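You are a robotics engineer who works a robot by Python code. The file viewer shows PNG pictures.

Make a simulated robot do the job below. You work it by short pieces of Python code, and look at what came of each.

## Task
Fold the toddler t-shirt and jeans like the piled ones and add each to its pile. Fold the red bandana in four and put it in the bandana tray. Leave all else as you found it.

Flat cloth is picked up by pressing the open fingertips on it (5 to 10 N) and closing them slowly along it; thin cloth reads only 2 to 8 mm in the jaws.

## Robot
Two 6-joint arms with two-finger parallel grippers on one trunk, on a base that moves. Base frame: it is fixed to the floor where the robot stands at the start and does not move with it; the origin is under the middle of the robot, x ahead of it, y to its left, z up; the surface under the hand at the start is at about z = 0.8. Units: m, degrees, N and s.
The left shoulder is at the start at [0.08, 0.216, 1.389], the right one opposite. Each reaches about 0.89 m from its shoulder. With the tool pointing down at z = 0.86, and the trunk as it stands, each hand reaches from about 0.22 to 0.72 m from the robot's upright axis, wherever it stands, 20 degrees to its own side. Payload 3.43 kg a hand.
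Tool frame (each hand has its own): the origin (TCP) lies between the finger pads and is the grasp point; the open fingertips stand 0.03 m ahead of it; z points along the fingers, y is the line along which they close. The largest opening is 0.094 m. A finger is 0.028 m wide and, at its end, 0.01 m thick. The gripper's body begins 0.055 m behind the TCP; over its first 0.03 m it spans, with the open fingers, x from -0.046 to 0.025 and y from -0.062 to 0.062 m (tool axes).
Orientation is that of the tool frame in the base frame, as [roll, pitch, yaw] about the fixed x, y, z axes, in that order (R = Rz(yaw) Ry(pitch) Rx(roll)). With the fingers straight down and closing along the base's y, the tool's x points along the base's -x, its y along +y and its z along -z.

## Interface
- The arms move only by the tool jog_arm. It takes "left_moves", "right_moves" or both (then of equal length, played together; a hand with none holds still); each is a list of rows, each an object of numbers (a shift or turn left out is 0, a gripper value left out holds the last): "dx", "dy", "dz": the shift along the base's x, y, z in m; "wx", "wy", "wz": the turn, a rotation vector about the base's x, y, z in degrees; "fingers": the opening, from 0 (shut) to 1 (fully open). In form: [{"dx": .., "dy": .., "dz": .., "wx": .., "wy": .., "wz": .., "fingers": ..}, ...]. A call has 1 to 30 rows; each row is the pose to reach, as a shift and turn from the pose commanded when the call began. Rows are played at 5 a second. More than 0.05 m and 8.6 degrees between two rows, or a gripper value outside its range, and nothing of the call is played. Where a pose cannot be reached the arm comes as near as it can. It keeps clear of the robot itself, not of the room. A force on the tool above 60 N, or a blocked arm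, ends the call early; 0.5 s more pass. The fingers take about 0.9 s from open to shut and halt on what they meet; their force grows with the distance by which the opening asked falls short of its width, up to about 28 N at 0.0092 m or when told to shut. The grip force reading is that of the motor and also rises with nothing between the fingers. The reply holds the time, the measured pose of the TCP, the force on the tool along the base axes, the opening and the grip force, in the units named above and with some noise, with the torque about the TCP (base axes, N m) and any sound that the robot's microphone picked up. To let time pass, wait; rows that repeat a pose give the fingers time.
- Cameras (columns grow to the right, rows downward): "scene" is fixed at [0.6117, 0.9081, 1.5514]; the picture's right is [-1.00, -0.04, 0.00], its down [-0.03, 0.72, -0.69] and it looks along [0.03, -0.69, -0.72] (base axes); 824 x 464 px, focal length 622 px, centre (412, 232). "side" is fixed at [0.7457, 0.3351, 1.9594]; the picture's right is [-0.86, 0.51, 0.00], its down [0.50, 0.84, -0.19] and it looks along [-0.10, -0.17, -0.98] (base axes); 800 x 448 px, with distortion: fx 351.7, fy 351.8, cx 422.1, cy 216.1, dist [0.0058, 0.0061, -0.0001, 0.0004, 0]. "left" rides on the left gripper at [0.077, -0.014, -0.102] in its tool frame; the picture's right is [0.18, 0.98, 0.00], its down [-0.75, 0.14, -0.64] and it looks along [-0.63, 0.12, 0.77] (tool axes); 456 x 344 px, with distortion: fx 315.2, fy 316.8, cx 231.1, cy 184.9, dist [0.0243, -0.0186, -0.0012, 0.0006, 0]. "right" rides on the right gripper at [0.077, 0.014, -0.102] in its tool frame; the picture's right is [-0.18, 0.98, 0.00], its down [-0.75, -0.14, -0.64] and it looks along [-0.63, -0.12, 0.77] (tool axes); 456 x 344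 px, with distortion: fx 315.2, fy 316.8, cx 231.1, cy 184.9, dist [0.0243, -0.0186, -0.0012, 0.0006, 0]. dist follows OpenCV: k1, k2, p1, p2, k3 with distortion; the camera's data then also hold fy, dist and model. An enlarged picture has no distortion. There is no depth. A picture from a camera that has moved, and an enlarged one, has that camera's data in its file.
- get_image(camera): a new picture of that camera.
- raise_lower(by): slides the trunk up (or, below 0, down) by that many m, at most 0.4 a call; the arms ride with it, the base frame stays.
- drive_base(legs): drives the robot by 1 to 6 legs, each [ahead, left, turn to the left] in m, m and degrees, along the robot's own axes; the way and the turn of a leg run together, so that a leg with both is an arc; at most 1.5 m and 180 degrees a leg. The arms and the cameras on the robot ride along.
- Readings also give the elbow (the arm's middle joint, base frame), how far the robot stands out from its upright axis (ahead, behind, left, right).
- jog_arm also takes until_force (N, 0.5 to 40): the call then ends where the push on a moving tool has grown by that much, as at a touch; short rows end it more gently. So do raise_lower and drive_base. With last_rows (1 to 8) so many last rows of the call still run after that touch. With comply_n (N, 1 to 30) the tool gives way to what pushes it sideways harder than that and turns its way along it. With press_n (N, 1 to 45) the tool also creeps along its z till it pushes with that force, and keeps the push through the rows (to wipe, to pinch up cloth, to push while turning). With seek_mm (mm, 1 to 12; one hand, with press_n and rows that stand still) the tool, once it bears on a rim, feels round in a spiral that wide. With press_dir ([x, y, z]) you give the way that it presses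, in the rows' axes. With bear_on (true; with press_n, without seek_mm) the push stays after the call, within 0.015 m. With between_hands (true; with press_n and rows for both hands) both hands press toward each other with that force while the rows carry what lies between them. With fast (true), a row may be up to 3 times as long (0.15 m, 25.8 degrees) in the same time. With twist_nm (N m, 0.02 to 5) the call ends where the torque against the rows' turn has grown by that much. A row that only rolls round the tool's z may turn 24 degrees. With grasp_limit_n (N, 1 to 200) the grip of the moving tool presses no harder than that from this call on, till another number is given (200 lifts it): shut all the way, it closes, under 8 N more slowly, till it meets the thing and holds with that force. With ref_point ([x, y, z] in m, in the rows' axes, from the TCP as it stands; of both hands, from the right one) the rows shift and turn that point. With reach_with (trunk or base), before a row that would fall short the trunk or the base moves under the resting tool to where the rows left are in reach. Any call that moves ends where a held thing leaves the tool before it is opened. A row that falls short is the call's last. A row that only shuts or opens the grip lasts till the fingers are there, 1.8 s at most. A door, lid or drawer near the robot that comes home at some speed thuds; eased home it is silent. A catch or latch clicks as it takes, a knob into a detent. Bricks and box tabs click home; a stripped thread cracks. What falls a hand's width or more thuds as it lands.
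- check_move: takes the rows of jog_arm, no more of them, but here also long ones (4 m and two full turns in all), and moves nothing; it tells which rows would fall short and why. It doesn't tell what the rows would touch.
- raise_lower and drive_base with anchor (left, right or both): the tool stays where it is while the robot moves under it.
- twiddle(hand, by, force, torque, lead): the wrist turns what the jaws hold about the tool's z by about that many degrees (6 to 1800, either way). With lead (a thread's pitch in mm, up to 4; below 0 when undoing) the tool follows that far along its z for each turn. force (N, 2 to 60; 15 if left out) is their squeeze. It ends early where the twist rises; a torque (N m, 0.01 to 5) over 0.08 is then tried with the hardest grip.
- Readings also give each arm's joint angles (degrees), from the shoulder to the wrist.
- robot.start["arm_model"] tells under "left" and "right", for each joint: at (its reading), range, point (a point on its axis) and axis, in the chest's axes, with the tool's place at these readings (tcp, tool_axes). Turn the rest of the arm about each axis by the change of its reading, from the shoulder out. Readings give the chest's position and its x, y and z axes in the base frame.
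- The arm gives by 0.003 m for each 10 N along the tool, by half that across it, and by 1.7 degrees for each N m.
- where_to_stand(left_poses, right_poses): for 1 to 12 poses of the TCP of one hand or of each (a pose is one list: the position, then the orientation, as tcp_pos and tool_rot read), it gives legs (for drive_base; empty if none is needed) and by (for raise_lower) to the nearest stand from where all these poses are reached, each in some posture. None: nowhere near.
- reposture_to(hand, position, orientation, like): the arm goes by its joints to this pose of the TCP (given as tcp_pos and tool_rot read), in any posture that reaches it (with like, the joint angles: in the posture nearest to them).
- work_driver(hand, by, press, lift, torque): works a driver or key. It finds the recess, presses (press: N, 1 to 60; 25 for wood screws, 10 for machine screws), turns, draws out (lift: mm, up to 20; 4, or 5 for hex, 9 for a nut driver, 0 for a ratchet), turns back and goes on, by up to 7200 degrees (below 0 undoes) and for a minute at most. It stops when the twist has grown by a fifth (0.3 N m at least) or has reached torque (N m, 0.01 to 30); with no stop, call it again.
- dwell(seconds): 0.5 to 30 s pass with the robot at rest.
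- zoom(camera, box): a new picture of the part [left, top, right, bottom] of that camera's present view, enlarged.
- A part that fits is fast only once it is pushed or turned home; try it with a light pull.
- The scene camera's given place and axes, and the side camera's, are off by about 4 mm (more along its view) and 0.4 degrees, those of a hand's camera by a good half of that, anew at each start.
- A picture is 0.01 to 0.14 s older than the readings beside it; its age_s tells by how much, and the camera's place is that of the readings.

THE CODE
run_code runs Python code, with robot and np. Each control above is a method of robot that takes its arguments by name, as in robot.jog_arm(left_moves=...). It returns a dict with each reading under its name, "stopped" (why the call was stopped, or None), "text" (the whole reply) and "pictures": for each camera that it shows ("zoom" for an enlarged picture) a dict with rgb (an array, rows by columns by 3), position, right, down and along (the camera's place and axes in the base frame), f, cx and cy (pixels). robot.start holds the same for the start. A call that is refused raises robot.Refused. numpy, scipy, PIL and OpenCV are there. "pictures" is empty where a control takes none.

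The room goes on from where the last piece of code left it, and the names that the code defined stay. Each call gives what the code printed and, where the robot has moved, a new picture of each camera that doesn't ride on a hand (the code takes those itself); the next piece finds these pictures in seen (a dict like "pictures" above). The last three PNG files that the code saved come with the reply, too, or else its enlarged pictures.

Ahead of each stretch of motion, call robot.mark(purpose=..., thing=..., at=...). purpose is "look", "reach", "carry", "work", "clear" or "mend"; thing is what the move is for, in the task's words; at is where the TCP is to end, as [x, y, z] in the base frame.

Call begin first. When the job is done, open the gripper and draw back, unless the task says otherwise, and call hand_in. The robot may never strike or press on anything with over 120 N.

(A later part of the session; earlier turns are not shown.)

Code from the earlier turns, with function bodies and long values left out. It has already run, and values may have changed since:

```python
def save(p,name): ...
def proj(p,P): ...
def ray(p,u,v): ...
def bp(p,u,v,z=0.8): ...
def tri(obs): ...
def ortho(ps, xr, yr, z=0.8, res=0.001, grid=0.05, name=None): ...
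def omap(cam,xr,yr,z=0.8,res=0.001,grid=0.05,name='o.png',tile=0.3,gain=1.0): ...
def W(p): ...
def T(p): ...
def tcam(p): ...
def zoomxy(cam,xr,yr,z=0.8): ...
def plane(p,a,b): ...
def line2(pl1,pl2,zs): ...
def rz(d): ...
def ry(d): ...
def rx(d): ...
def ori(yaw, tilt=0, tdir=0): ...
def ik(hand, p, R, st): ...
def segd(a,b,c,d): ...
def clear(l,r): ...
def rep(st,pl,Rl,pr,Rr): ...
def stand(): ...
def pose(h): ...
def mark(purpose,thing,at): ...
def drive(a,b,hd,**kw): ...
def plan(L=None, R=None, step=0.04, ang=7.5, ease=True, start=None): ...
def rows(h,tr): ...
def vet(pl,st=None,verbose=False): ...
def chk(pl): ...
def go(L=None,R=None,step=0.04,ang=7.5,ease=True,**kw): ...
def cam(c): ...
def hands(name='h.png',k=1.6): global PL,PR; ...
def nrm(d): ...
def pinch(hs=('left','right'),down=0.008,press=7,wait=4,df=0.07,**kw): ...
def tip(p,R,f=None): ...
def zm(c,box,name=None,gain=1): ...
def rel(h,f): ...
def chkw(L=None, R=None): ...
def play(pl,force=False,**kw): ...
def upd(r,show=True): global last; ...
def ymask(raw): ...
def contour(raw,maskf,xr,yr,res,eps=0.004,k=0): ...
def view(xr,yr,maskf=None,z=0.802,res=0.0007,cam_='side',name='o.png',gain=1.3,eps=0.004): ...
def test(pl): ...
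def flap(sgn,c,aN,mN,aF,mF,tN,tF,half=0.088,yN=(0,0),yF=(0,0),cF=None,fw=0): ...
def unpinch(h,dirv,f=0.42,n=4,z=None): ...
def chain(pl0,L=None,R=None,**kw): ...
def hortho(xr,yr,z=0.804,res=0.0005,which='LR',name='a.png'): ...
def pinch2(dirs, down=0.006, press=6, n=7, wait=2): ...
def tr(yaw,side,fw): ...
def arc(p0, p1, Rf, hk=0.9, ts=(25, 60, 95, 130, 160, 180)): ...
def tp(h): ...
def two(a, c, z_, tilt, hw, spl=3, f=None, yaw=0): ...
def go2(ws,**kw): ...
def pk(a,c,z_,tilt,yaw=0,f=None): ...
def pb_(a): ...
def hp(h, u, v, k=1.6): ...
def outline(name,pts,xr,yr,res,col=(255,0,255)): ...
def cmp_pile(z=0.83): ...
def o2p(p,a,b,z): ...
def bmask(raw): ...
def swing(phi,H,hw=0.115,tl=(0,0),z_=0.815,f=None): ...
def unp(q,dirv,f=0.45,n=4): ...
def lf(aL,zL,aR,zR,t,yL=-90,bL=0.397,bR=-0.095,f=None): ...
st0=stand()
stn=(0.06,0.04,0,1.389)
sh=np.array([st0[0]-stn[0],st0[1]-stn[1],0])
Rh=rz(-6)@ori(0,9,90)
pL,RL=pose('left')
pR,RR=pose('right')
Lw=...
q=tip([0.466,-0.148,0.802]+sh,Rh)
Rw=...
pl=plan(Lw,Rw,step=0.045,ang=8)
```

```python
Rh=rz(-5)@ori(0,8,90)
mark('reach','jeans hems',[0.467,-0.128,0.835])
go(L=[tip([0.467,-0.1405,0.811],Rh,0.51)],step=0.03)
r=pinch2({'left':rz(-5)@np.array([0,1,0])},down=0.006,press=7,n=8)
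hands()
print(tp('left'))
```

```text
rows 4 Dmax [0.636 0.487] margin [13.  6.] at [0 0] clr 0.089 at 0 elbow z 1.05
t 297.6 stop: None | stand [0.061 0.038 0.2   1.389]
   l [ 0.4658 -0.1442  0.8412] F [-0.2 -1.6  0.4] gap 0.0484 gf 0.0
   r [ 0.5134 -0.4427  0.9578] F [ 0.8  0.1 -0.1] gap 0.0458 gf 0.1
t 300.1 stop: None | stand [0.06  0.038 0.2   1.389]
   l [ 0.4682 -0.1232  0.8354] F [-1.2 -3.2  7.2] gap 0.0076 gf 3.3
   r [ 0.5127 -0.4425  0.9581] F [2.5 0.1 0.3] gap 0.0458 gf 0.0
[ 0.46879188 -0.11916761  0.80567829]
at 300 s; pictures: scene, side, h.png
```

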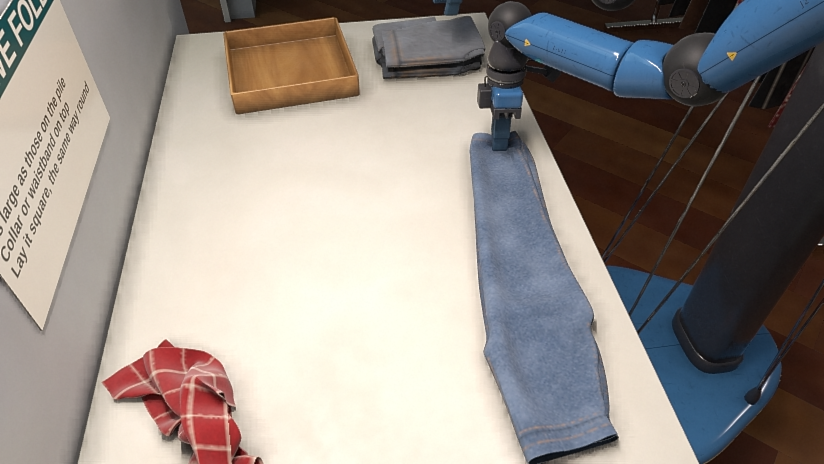

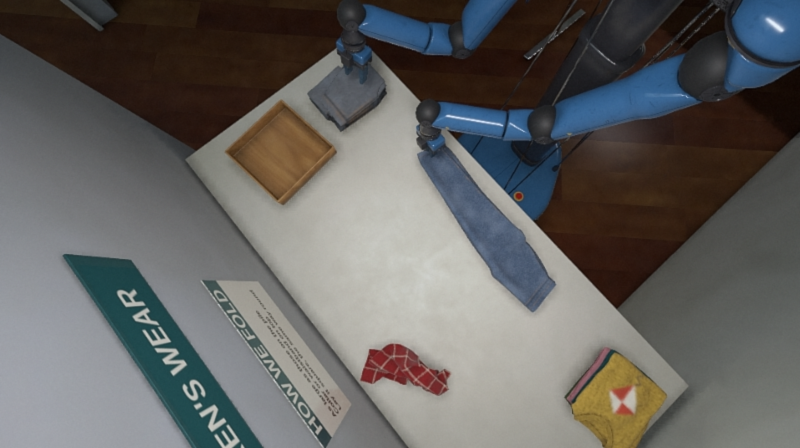

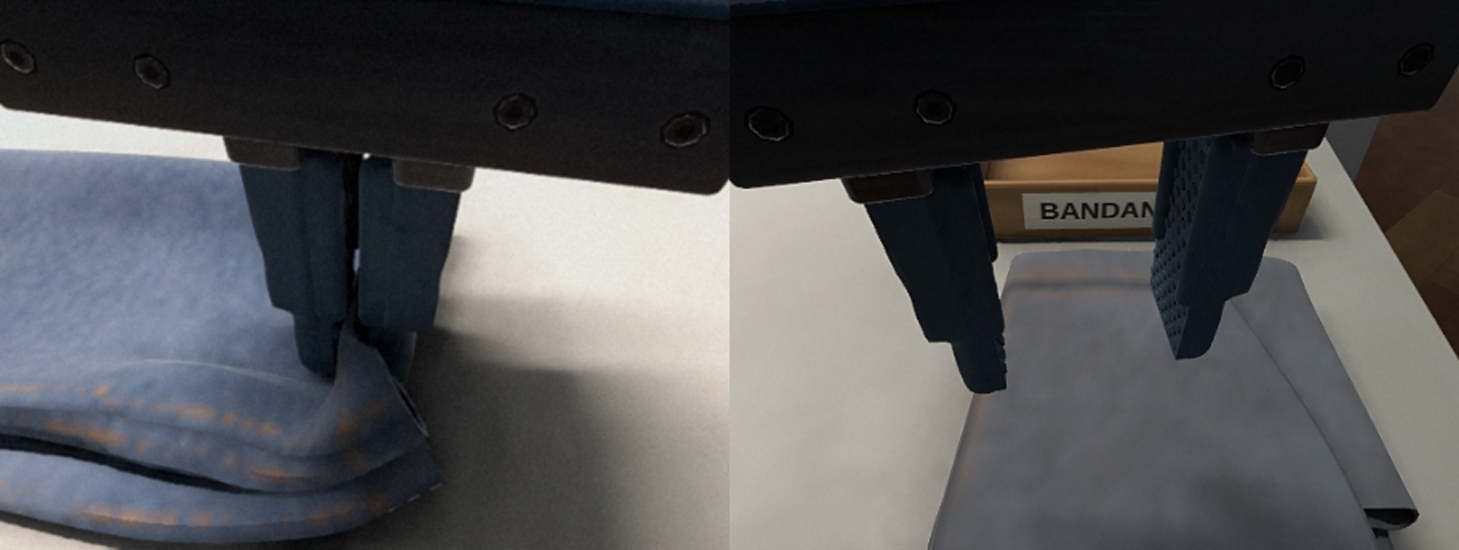

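```python
def Rf(u):
    t=np.interp(u,[0,0.14,0.33,0.53,0.72,0.89,1],[8,11,2,-18,-42,-56,-60])
    return rz(-5+2.5*u)@ori(0,t,90)
p0=tp('left');p1=np.array([0.494,0.174,0.829])
w=arc(p0,p1,Rf,hk=0.82)
pl=plan(L=w,step=0.03,ang=6.5);vet(pl);print(test(pl))
mark('work','jeans (fold the hem third)',w[-1][0])
play(pl)
hands()
raw=view((0.36,0.68),(-0.15,0.56),None,z=0.812,cam_='side')
```

```text
rows 17 Dmax [0.619 0.487] margin [-0.  6.] at [5 0] clr 0.118 at 1 elbow z 1.03
(True, 'every row is in reach')
rows 17 Dmax [0.619 0.487] margin [-0.  6.] at [5 0] clr 0.118 at 1 elbow z 1.03
t 304.7 stop: None | stand [0.061 0.039 0.3   1.389]
   l [0.4949 0.2015 0.841 ] F [0.1 0.7 1.9] gap 0.005 gf 27.9
   r [ 0.5132 -0.4422  0.9582] F [ 1.6 -0.1  0.4] gap 0.0458 gf 0.0
at 305 s; pictures: scene, side, h.png, o.png
```

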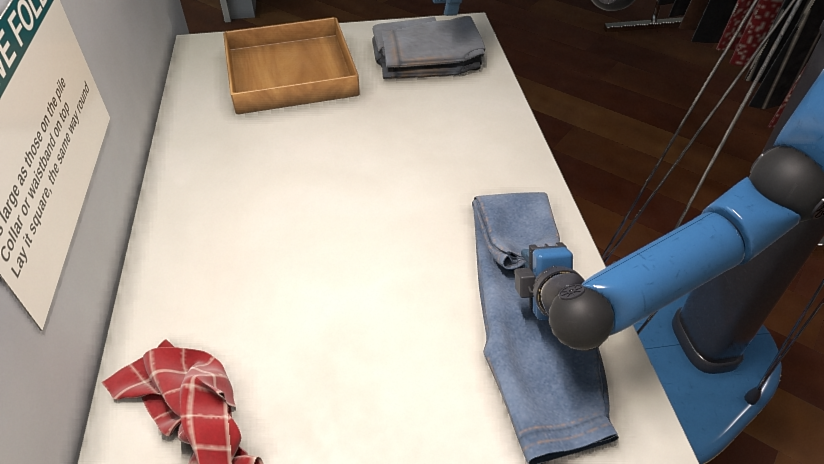

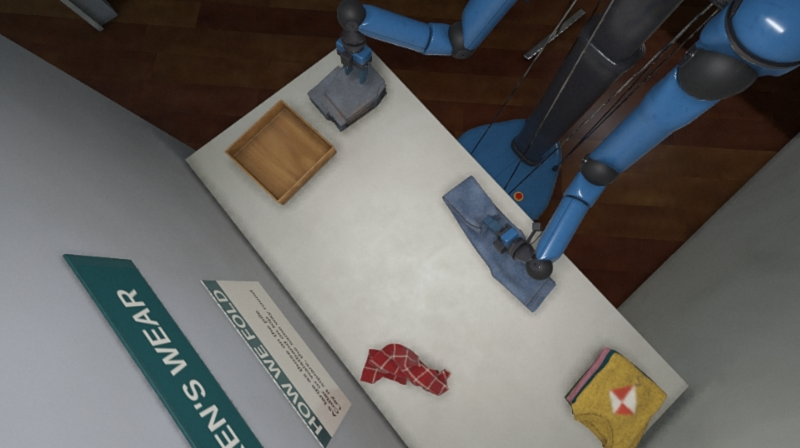

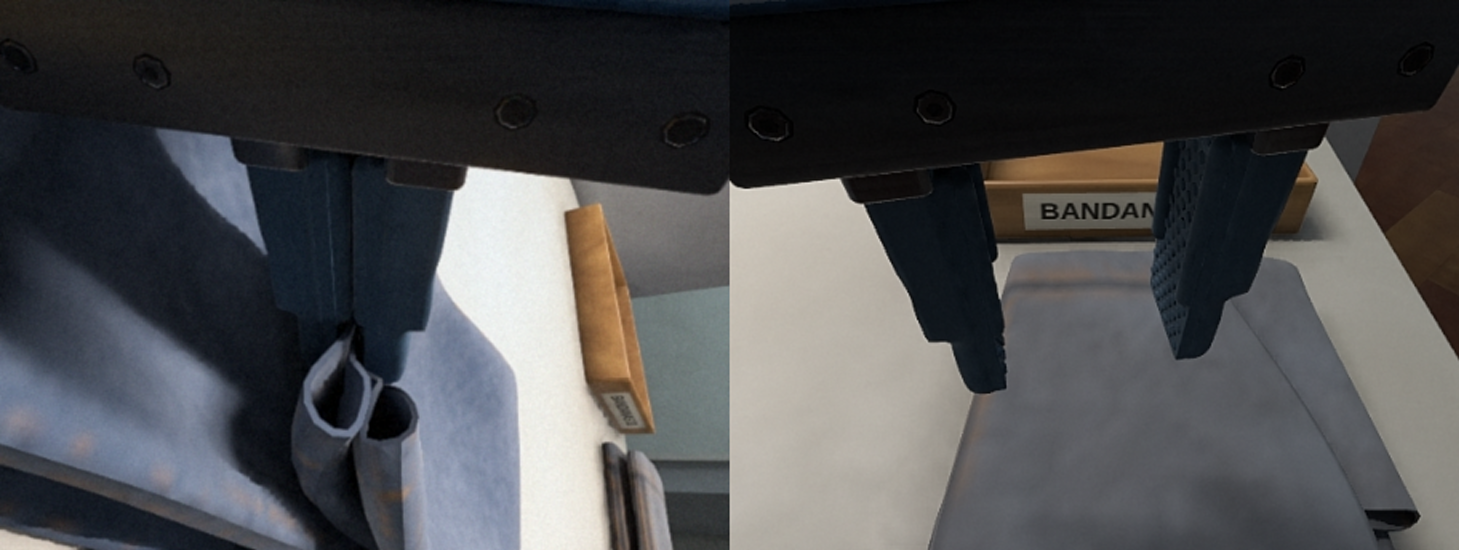

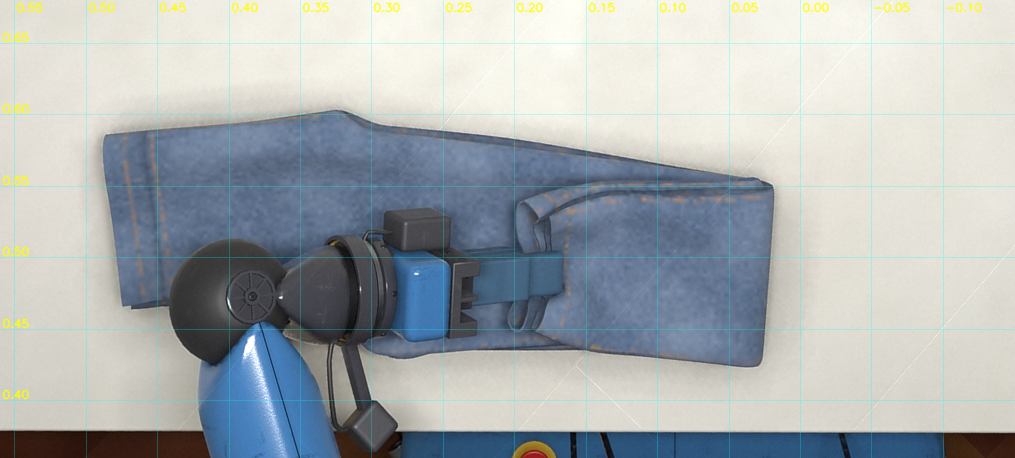

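```python
st0=stand();stn=(0.09,0.315,0,1.389);sh=np.array([st0[0]-stn[0],st0[1]-stn[1],0])
pL,RL=pose('left');tL=tp('left');print(tL)
mark('clear','jeans hems',[0.495,0.26,0.88])
Rl=rz(-2.5)@ori(0,59,-90)
go(L=[tip(tL+[0,0.006,0.002],Rl,0.0),tip(tL+[0,0.007,0.006],Rl,0.16),tip(tL+[0,0.009,0.008],Rl,0.26),tip(tL+[0,0.022,0.010],Rl,0.27),tip(tL+[0,0.05,0.025],Rl,0.3)],step=[0.007,0.004,0.003,0.014,0.03],ease=False)
Rw_=rz(7)@ori(0,8,-90)
Lw=[tip([0.50,0.33,0.93],ry(-10)@ori(0,35,-90),0.4),tip(np.array([0.56,0.78,0.99])+sh,ry(-28)@ori(-10),0.5)]
Rw=[tip([0.52,-0.25,0.93],ry(-12)@ori(10),0.5),tip(np.array([0.525,0.471,0.875])+sh,Rw_,0.53)]
pl=plan(Lw,Rw,step=0.045,ang=8);vet(pl);print(test(pl))
q=tip(np.array([0.525,0.471,0.803])+sh,Rw_);r=chkw(L=[Lw[0],Lw[1],Lw[1]],R=[Rw[0],Rw[1],q])
raw=view((0.36,0.68),(-0.15,0.56),None,z=0.812,cam_='side')
```

```text
[0.49347936 0.17556821 0.82590977]
rows 5 Dmax [0.584 0.486] margin [4. 6.] at [4 0] clr 0.315 at 0 elbow z 1.03
t 306.9 stop: None | stand [0.061 0.038 0.2   1.389]
   l [0.4943 0.2516 0.8665] F [1.1 0.7 2. ] gap 0.0281 gf 0.0
   r [ 0.5132 -0.4424  0.9581] F [ 1.4 -0.5  0.1] gap 0.0458 gf 0.1
rows 16 Dmax [0.564 0.604] margin [-4.  2.] at [6 9] clr 0.146 at 15 elbow z 1.03
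(False, 'left hand would fall short: row 3, 4, 5, 6, 7, 8, 9, 10, 11 (row 3: joint 5 at its end (1 is at the shoulder); short by 0.022 m and 4.0 degrees; another posture of the arm reaches the last pose; with reach_with the robot looks for a place from which the rows are in reach)')
check: left hand would fall short: row 1, 2 (row 1: joint 5 at its end (1 is at the shoulder); short by 0.062 m and 13.0 degrees; another posture of the arm reaches the last pose; with reach_with the robot looks for a place from which the rows are in reach)
at 307 s; pictures: scene, side, o.png
```

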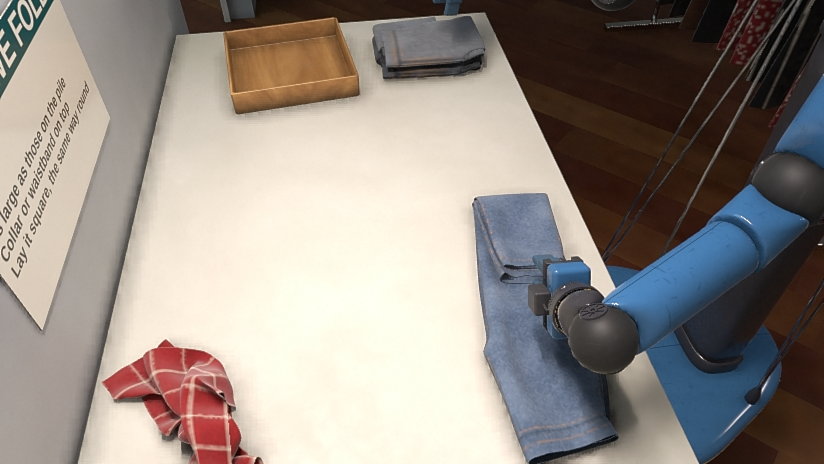

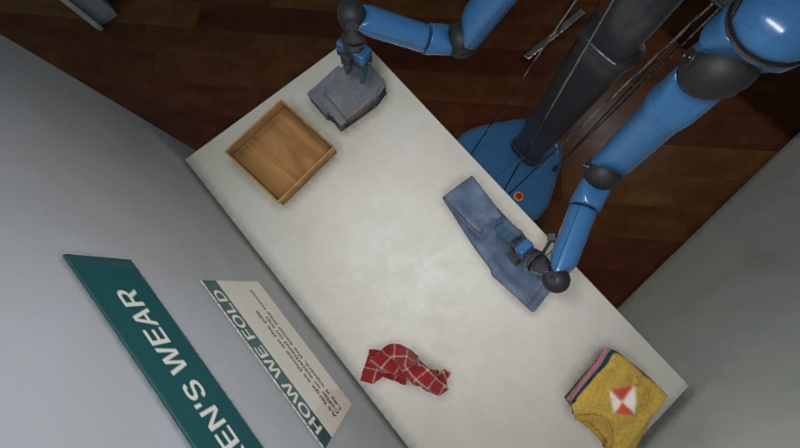

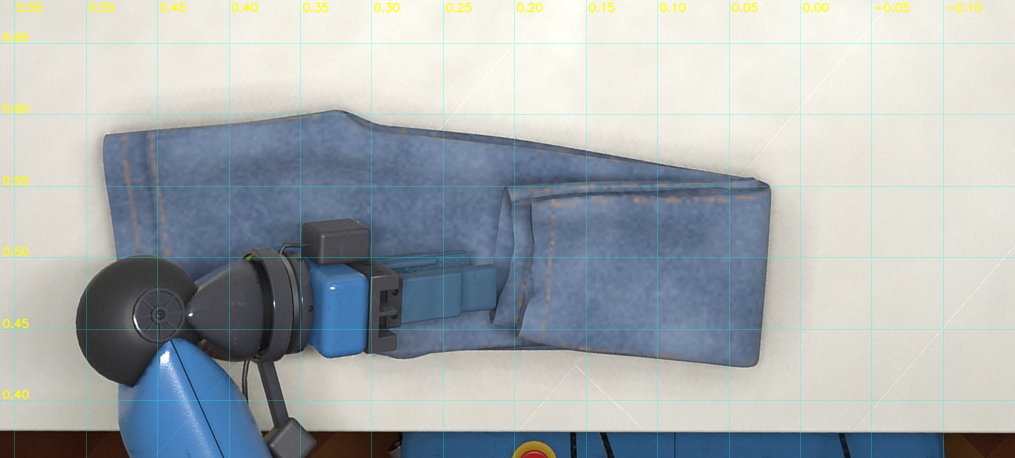

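```python
Lw=[tip([0.54,0.35,0.92],ry(-24)@ori(0,32,-90),0.4),tip(np.array([0.58,0.78,0.99])+sh,ry(-32)@ori(-10),0.5)]
pl=plan(Lw,Rw,step=0.045,ang=8);vet(pl);ok,c=test(pl);print(c)
if ok:
    mark('reach','jeans waistband',[0.525,0.475,0.835])
    play(pl)
    drive(0.09,0.315,0)
    hands()
    hortho([(0.43,0.62)],[(0.36,0.56)],z=0.81,res=0.0003,which='R')
    print(tp('right'))
```

```text
rows 16 Dmax [0.567 0.604] margin [4. 2.] at [ 0 10] clr 0.145 at 15 elbow z 1.03
every row is in reach
rows 16 Dmax [0.567 0.604] margin [4. 2.] at [ 0 10] clr 0.145 at 15 elbow z 1.03
t 311.4 stop: None | stand [0.061 0.039 0.3   1.389]
   l [0.5354 0.5037 1.0156] F [-0.9  0.6 -0.2] gap 0.0482 gf 0.1
   r [0.496  0.1988 0.9046] F [ 1.8 -0.9  0.7] gap 0.0489 gf 0.1
t 313.8 stop: None | stand [ 0.091  0.308 -0.4    1.389]
   l [0.5685 0.7708 1.0166] F [-0.2  1.6  1.9] gap 0.0482 gf 0.0
   r [0.5275 0.4661 0.9051] F [ 1.8  1.  -0.1] gap 0.0489 gf 0.2
[0.52802136 0.46209544 0.8753705 ]
at 314 s; pictures: scene, side, h.png, a.png
```

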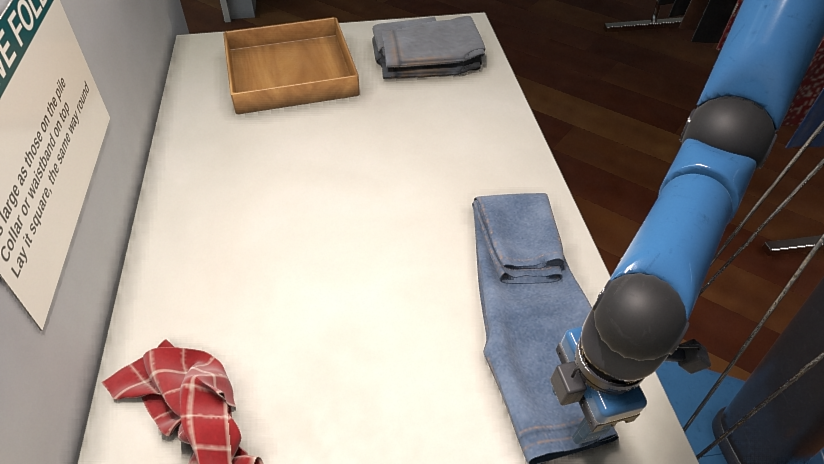

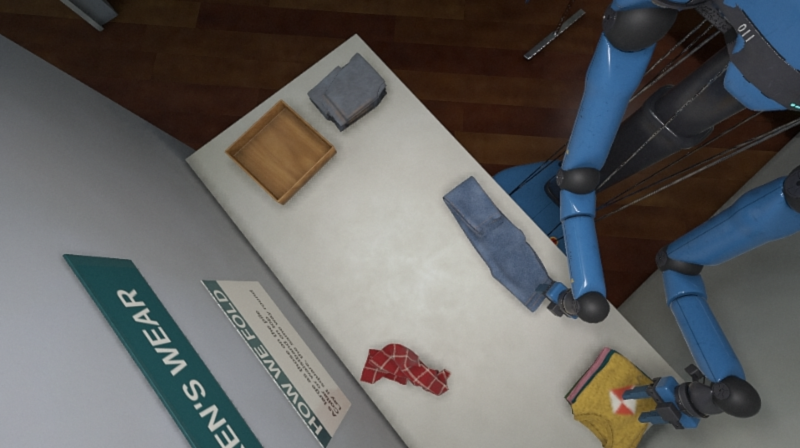

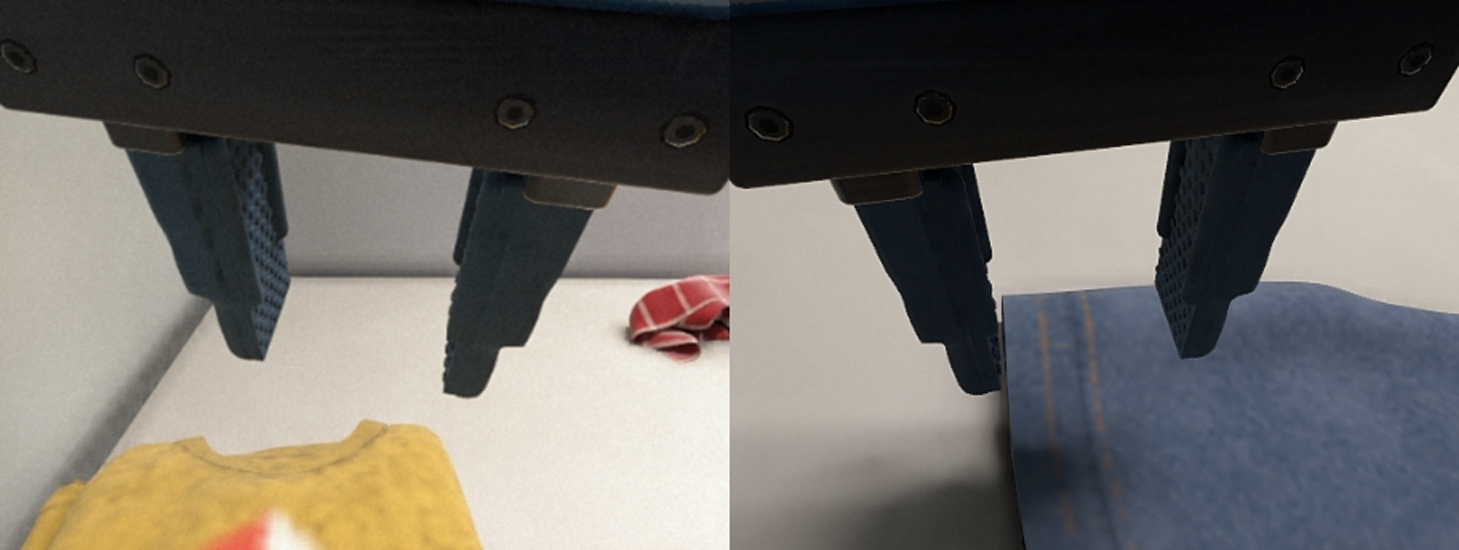

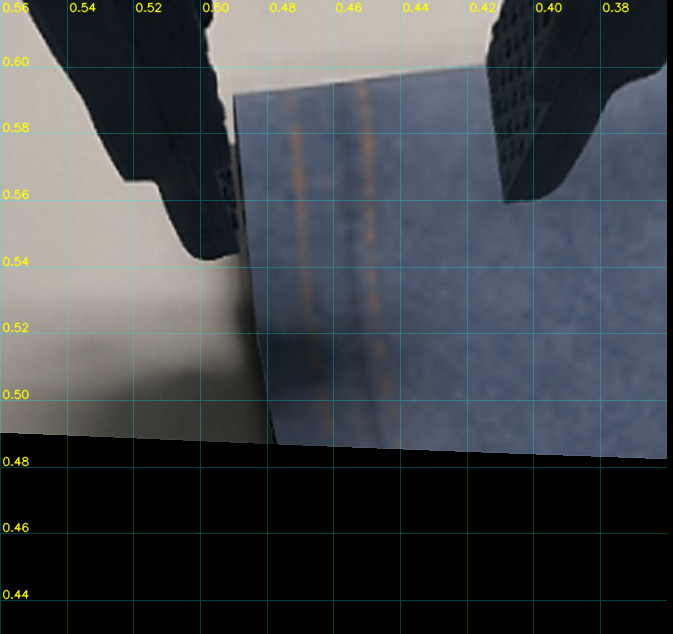

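```python
Rw_=rz(7)@ori(0,8,-90)
mark('reach','jeans waistband',[0.528,0.45,0.835])
go(R=[tip([0.526,0.4705,0.812],Rw_,0.56)],step=0.03)
r=pinch2({'right':rz(7)@np.array([0,-1,0])},down=0.006,press=7,n=8)
hands()
print(tp('right'))
```

```text
rows 4 Dmax [0.428 0.642] margin [16. 13.] at [0 0] clr 0.145 at 0 elbow z 1.04
t 315.1 stop: None | stand [ 0.092  0.31  -0.4    1.389]
   l [0.5685 0.7723 1.0158] F [-1.1  0.4  1.2] gap 0.0482 gf 0.0
   r [0.5252 0.4754 0.8413] F [1.1 0.9 1. ] gap 0.0517 gf 0.1
t 318.0 stop: None | stand [ 0.091  0.311 -0.4    1.389]
   l [0.5682 0.7727 1.0157] F [-1.2  0.1  0.8] gap 0.0482 gf 0.0
   r [0.5286 0.4533 0.8374] F [-0.3  3.8  8.1] gap 0.012 gf 27.1
[0.52926234 0.44922592 0.80768544]
at 318 s; pictures: scene, side, h.png
```

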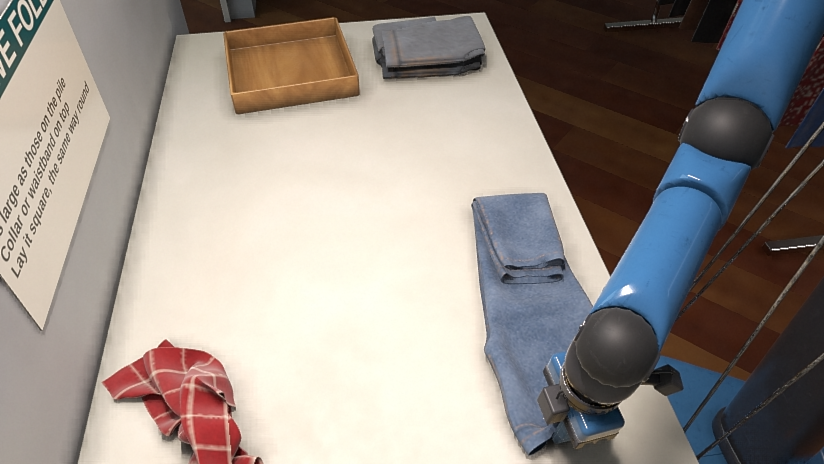

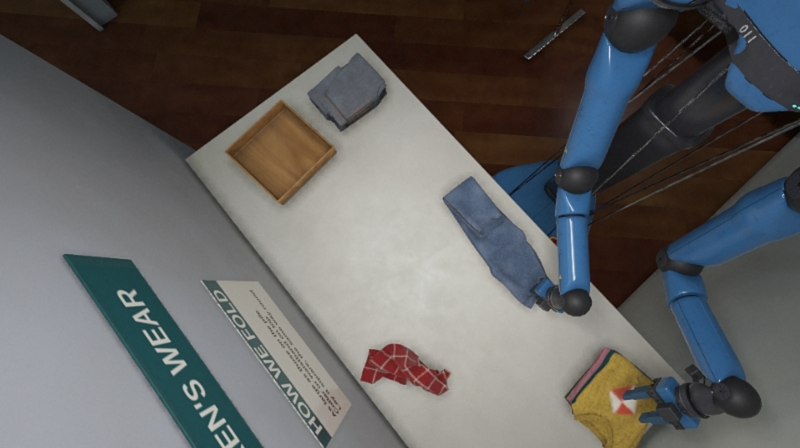

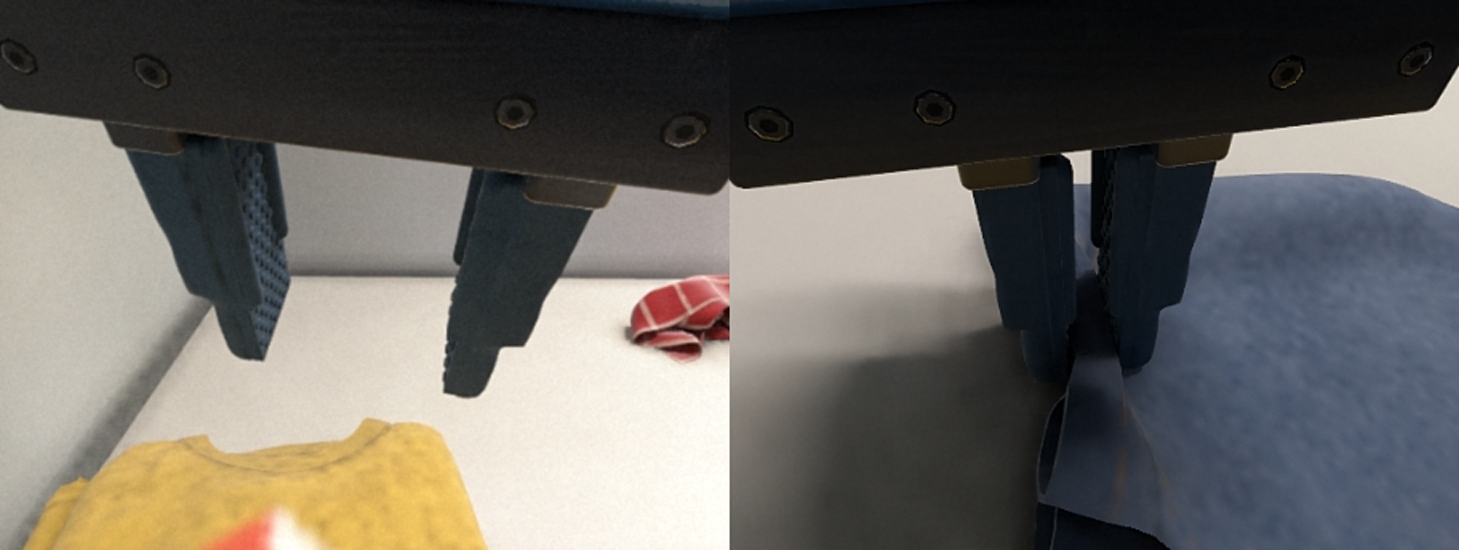

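```python
zm('right',(120,130,330,344),'z.png',gain=2.0)
zm('scene',(480,370,660,464),'z2.png',gain=1.2)
zm('side',(500,260,600,330),'z3.png',gain=1.4)
```

```text
at 318 s; pictures: z.png, z2.png, z3.png
```

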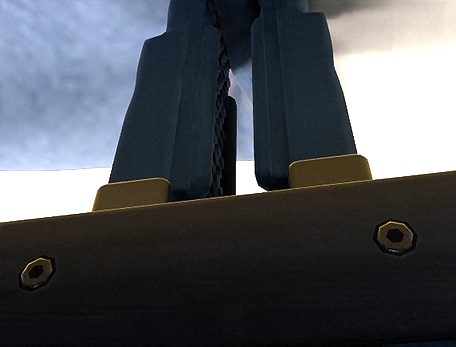

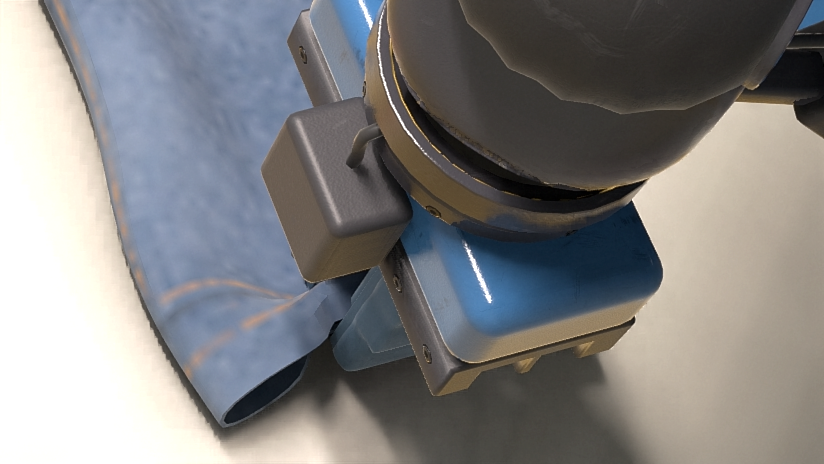

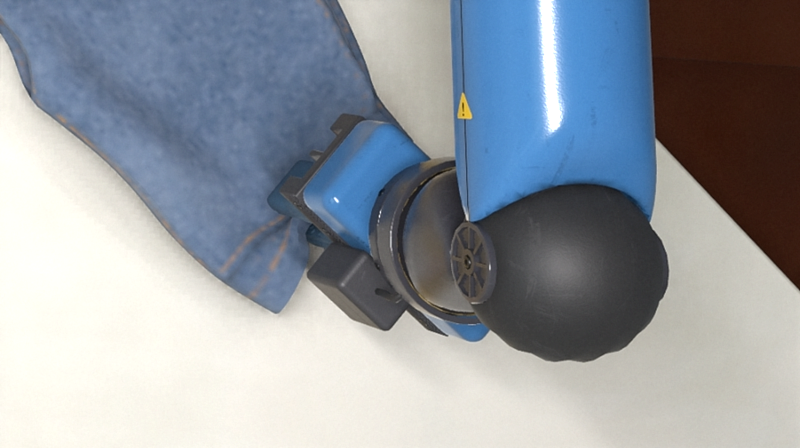

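```python
def Rf(u):
    t=np.interp(u,[0,0.14,0.33,0.53,0.72,0.89,1],[8,11,2,-18,-42,-55,-58])
    return rz(7-12*u)@ori(0,t,-90)
p0=tp('right');p1=np.array([0.533,0.080,0.843])
w=arc(p0,p1,Rf,hk=0.78)
pl=plan(R=w,step=0.032,ang=6.5);vet(pl);ok,c=test(pl);print(c)
if ok:
    mark('work','jeans (fold the waist third)',w[-1][0])
    play(pl)
    hands()
    raw=view((0.36,0.68),(-0.12,0.36),None,z=0.82,res=0.0005,cam_='side')
```

```text
rows 19 Dmax [0.428 0.622] margin [16. -6.] at [0 8] clr 0.159 at 1 elbow z 1.03
right hand would fall short: row 5, 6, 7, 8, 9, 10, 11, 12, 13, 14 (row 5: joint 5 at its end (1 is at the shoulder); short by 0.009 m and 1.0 degrees; another posture of the arm reaches the last pose; with reach_with the robot looks for a place from which the rows are in reach)
at 318 s; pictures: scene, side
```

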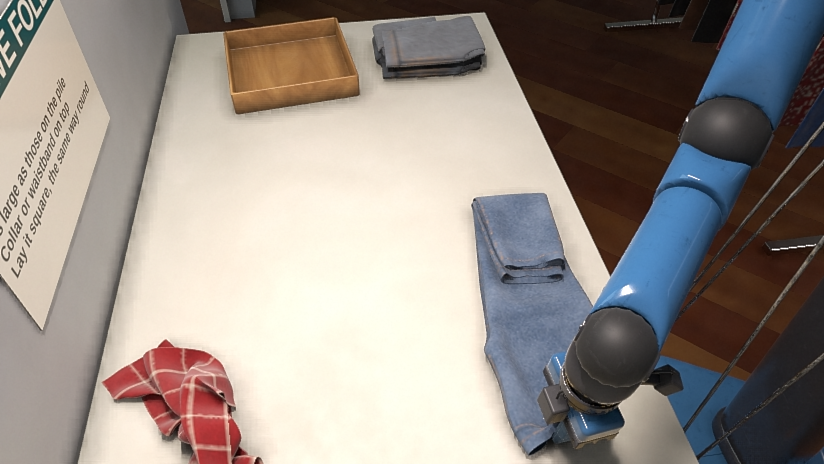

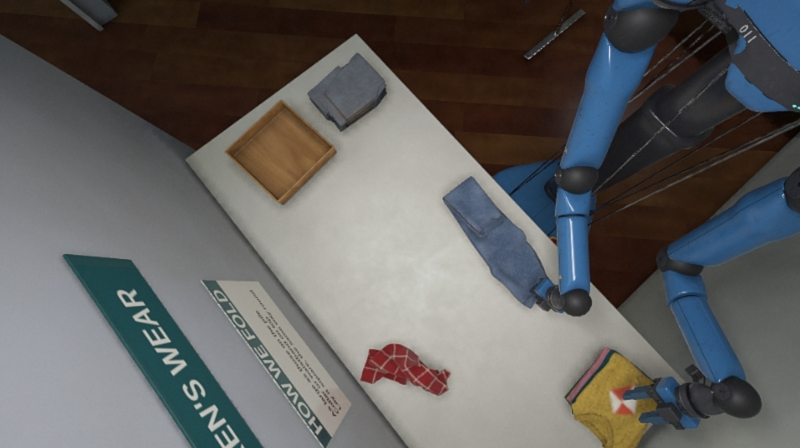

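```python
def Rf(u):
    t=np.interp(u,[0,0.14,0.33,0.53,0.72,0.89,1],[8,6,-4,-20,-42,-55,-58])
    fw=np.interp(u,[0,0.14,0.33,0.53,0.72,0.89,1],[0,1,7,10,8,2,0])
    return ry(-fw)@rz(7-12*u)@ori(0,t,-90)
w=arc(p0,p1,Rf,hk=0.74)
pl=plan(R=w,step=0.032,ang=6.5);vet(pl);ok,c=test(pl);print(c)
if ok:
    mark('work','jeans (fold the waist third)',w[-1][0])
    play(pl)
    hands()
    raw=view((0.36,0.68),(-0.12,0.36),None,z=0.82,res=0.0005,cam_='side')
```

```text
rows 18 Dmax [0.428 0.618] margin [16.  3.] at [ 0 15] clr 0.163 at 1 elbow z 1.03
every row is in reach
rows 18 Dmax [0.428 0.618] margin [16.  3.] at [ 0 15] clr 0.163 at 1 elbow z 1.03
t 322.2 stop: None | stand [ 0.092  0.31  -0.4    1.389]
   l [0.5686 0.7725 1.0157] F [-0.7  0.2  0.8] gap 0.0482 gf 0.1
   r [0.5305 0.0529 0.8556] F [1.5 0.5 1.4] gap 0.012 gf 27.3
at 322 s; pictures: scene, side, h.png, o.png
```

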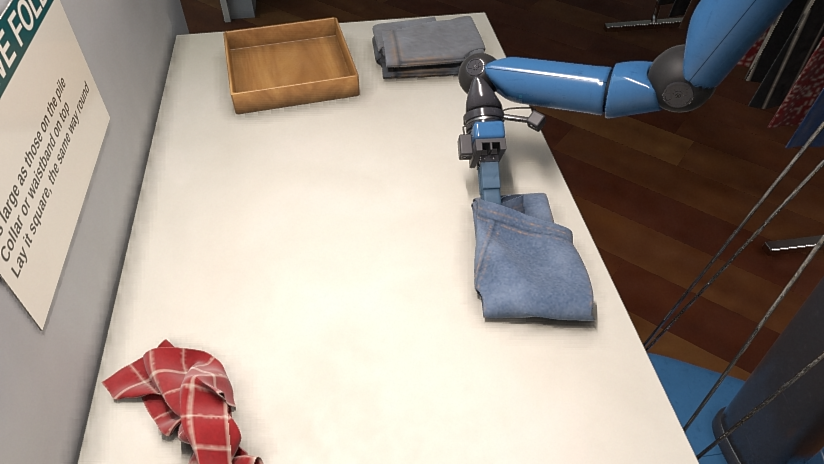

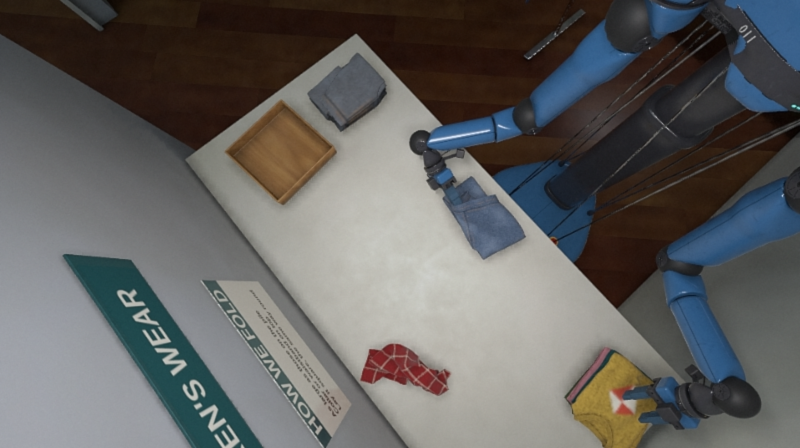

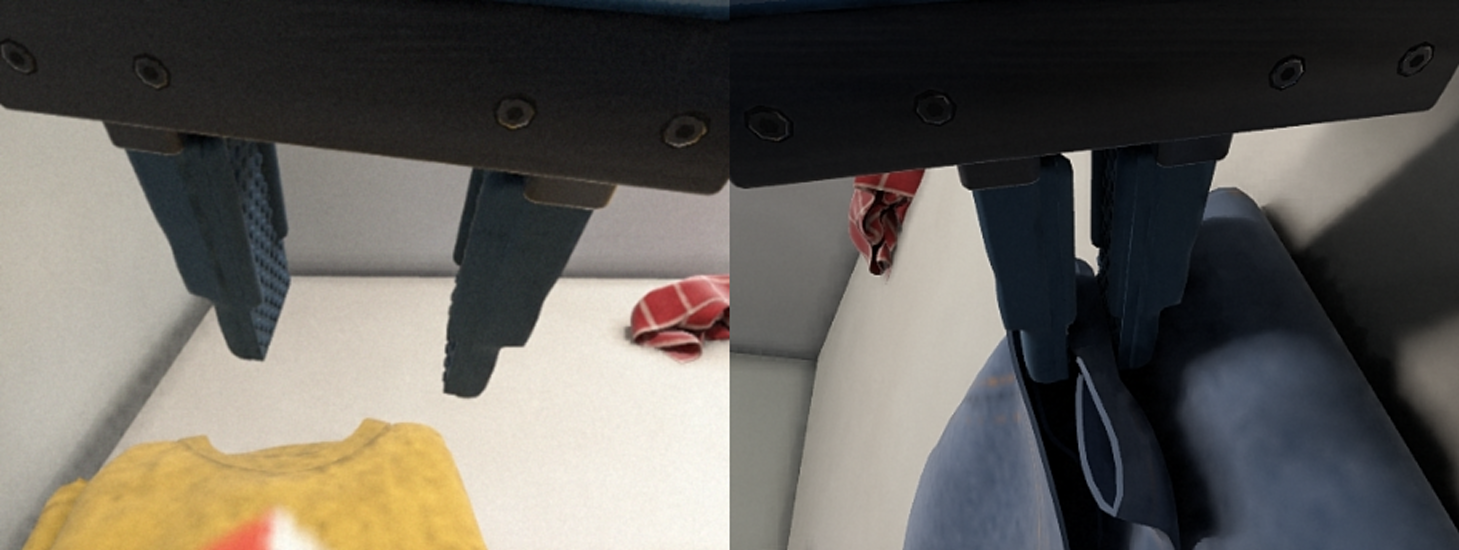

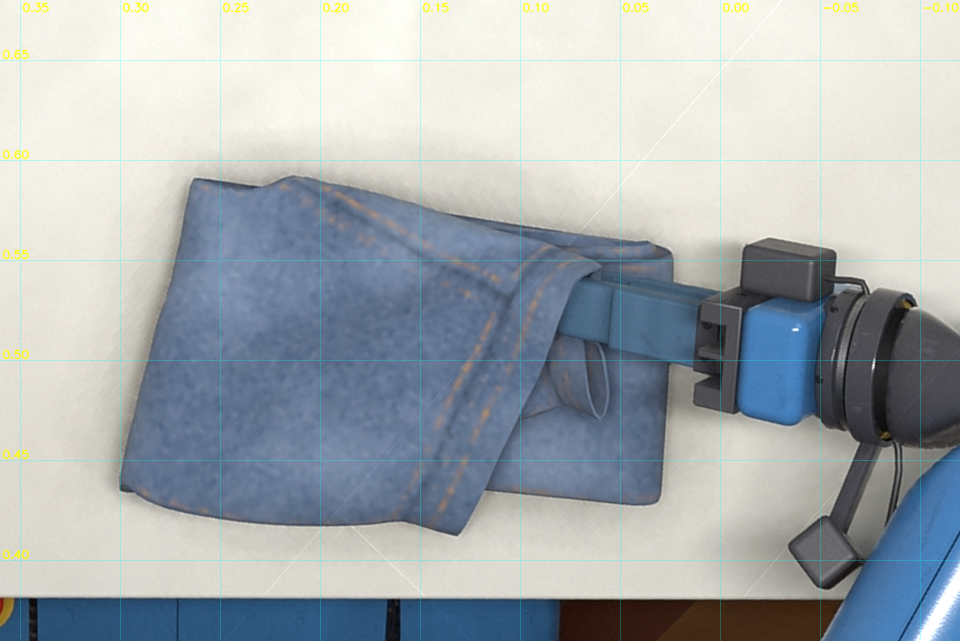

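```python
pa=tp('right');pb=np.array([0.529,0.447,0.822])
w=arc(pa,pb,lambda u:Rf(1-u),hk=0.80)
pl=plan(R=w,step=0.032,ang=6.5);vet(pl);ok,c=test(pl);print(c)
if ok:
    mark('mend','jeans (lay the skewed waist third back)',w[-1][0])
    play(pl)
    hands()
    raw=view((0.36,0.68),(-0.02,0.58),None,z=0.81,res=0.0006,cam_='side')
    zm('scene',(440,290,700,464),'z2.png',gain=1.1)
```

```text
rows 19 Dmax [0.428 0.622] margin [16. -0.] at [ 0 10] clr 0.161 at 16 elbow z 1.03
every row is in reach
rows 19 Dmax [0.428 0.622] margin [16. -0.] at [ 0 10] clr 0.161 at 16 elbow z 1.03
t 326.4 stop: None | stand [ 0.092  0.311 -0.4    1.389]
   l [0.5686 0.7726 1.0156] F [-0.5  0.6  1.3] gap 0.0482 gf 0.0
   r [0.5285 0.4519 0.8522] F [ 0.3 -0.3  0.3] gap 0.0118 gf 25.8
at 326 s; pictures: scene, side, h.png, o.png, z2.png
```

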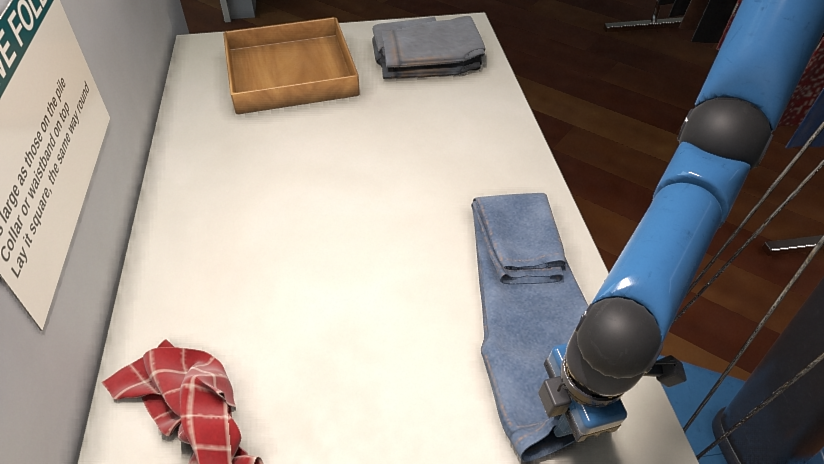

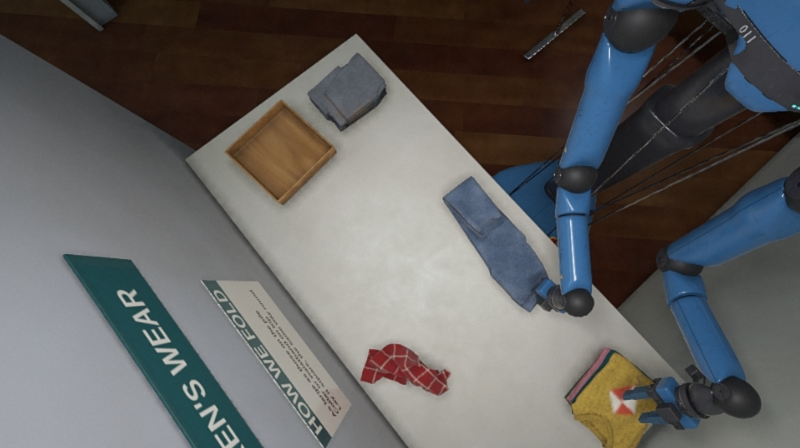

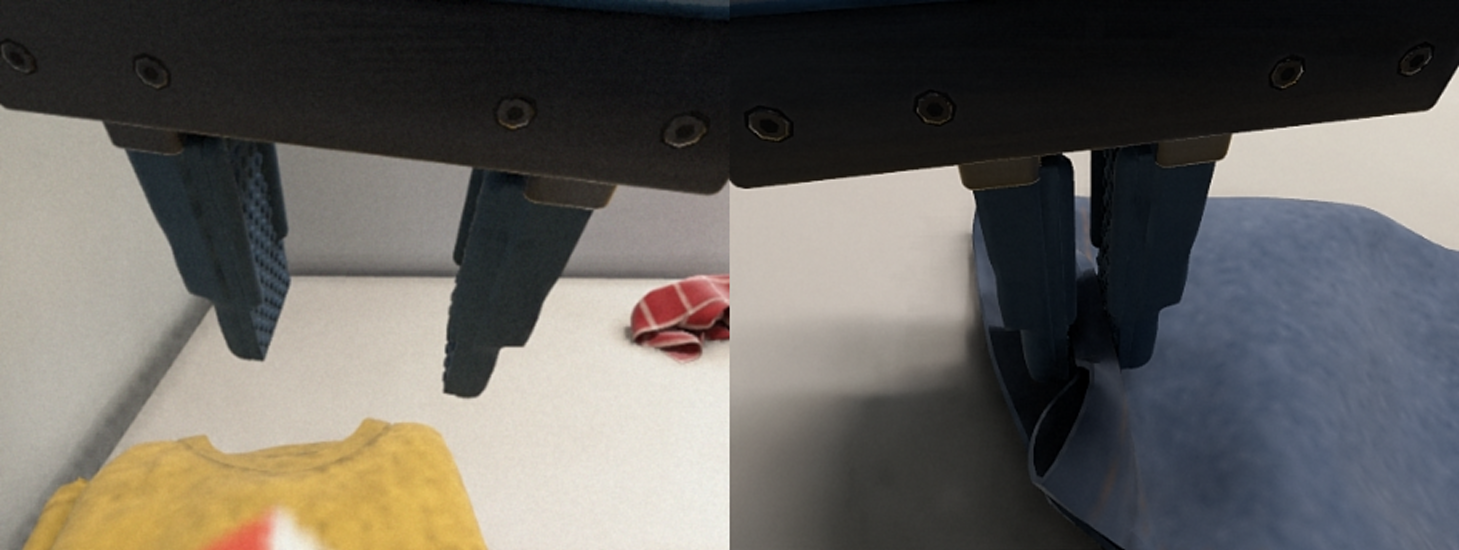

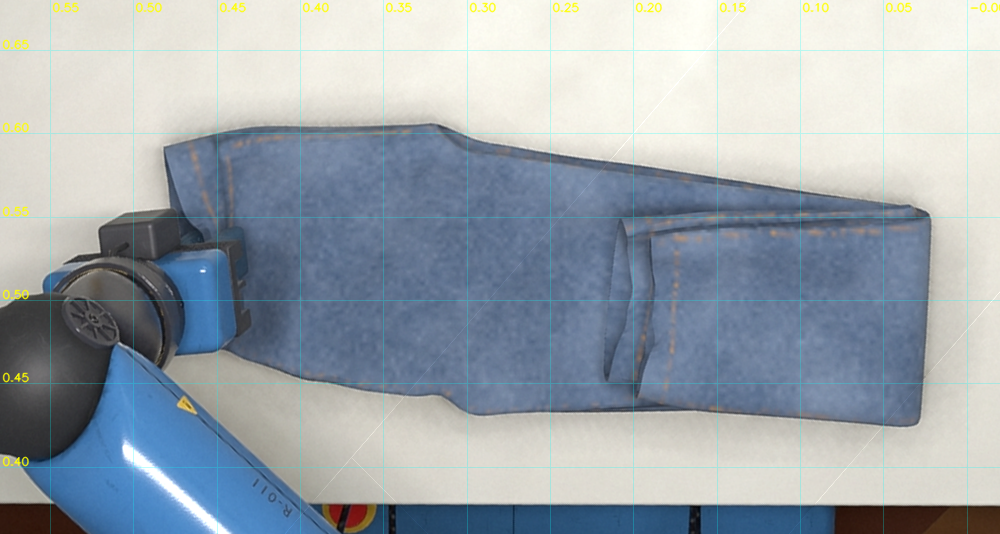

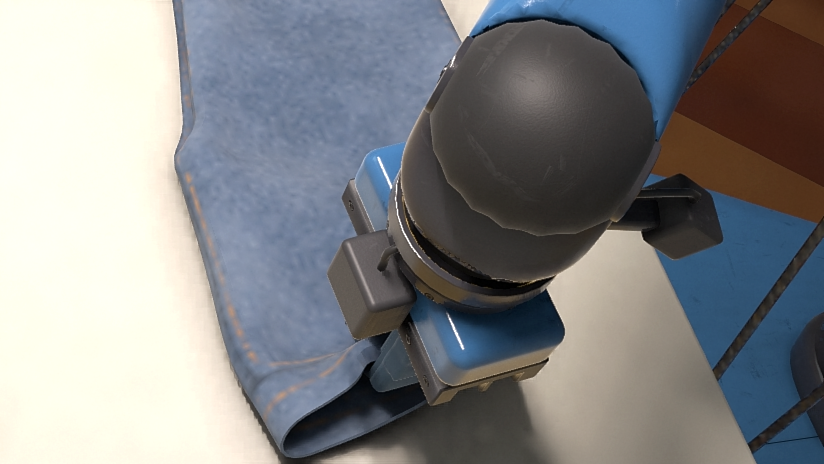

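```python
t0=tp('right');print(t0)
R2=rz(7)@ori(0,13,-90)
mark('mend','jeans waistband',[0.527,0.472,0.856])
go(R=[tip(t0+[-0.001,0.012,0.0],rz(7)@ori(0,10,-90),0.38),tip([0.527,0.467,0.828],R2,0.62)],step=[0.005,0.005],ease=False)
hands()
hortho([(0.45,0.62)],[(0.39,0.55)],z=0.806,res=0.00025,which='R')
zm('scene',(480,380,640,464),'z2.png',gain=1.15)
```

```text
[0.52905169 0.44768972 0.82249929]
rows 5 Dmax [0.428 0.643] margin [16. 19.] at [0 4] clr 0.136 at 4 elbow z 1.04
t 327.8 stop: None | stand [ 0.092  0.311 -0.4    1.389]
   l [0.5685 0.7728 1.0156] F [-0.5  0.6  1.3] gap 0.0482 gf 0.1
   r [0.5257 0.4735 0.8578] F [ 0.5 -2.   0. ] gap 0.0578 gf 0.1
at 328 s; pictures: scene, side, h.png, a.png, z2.png
```

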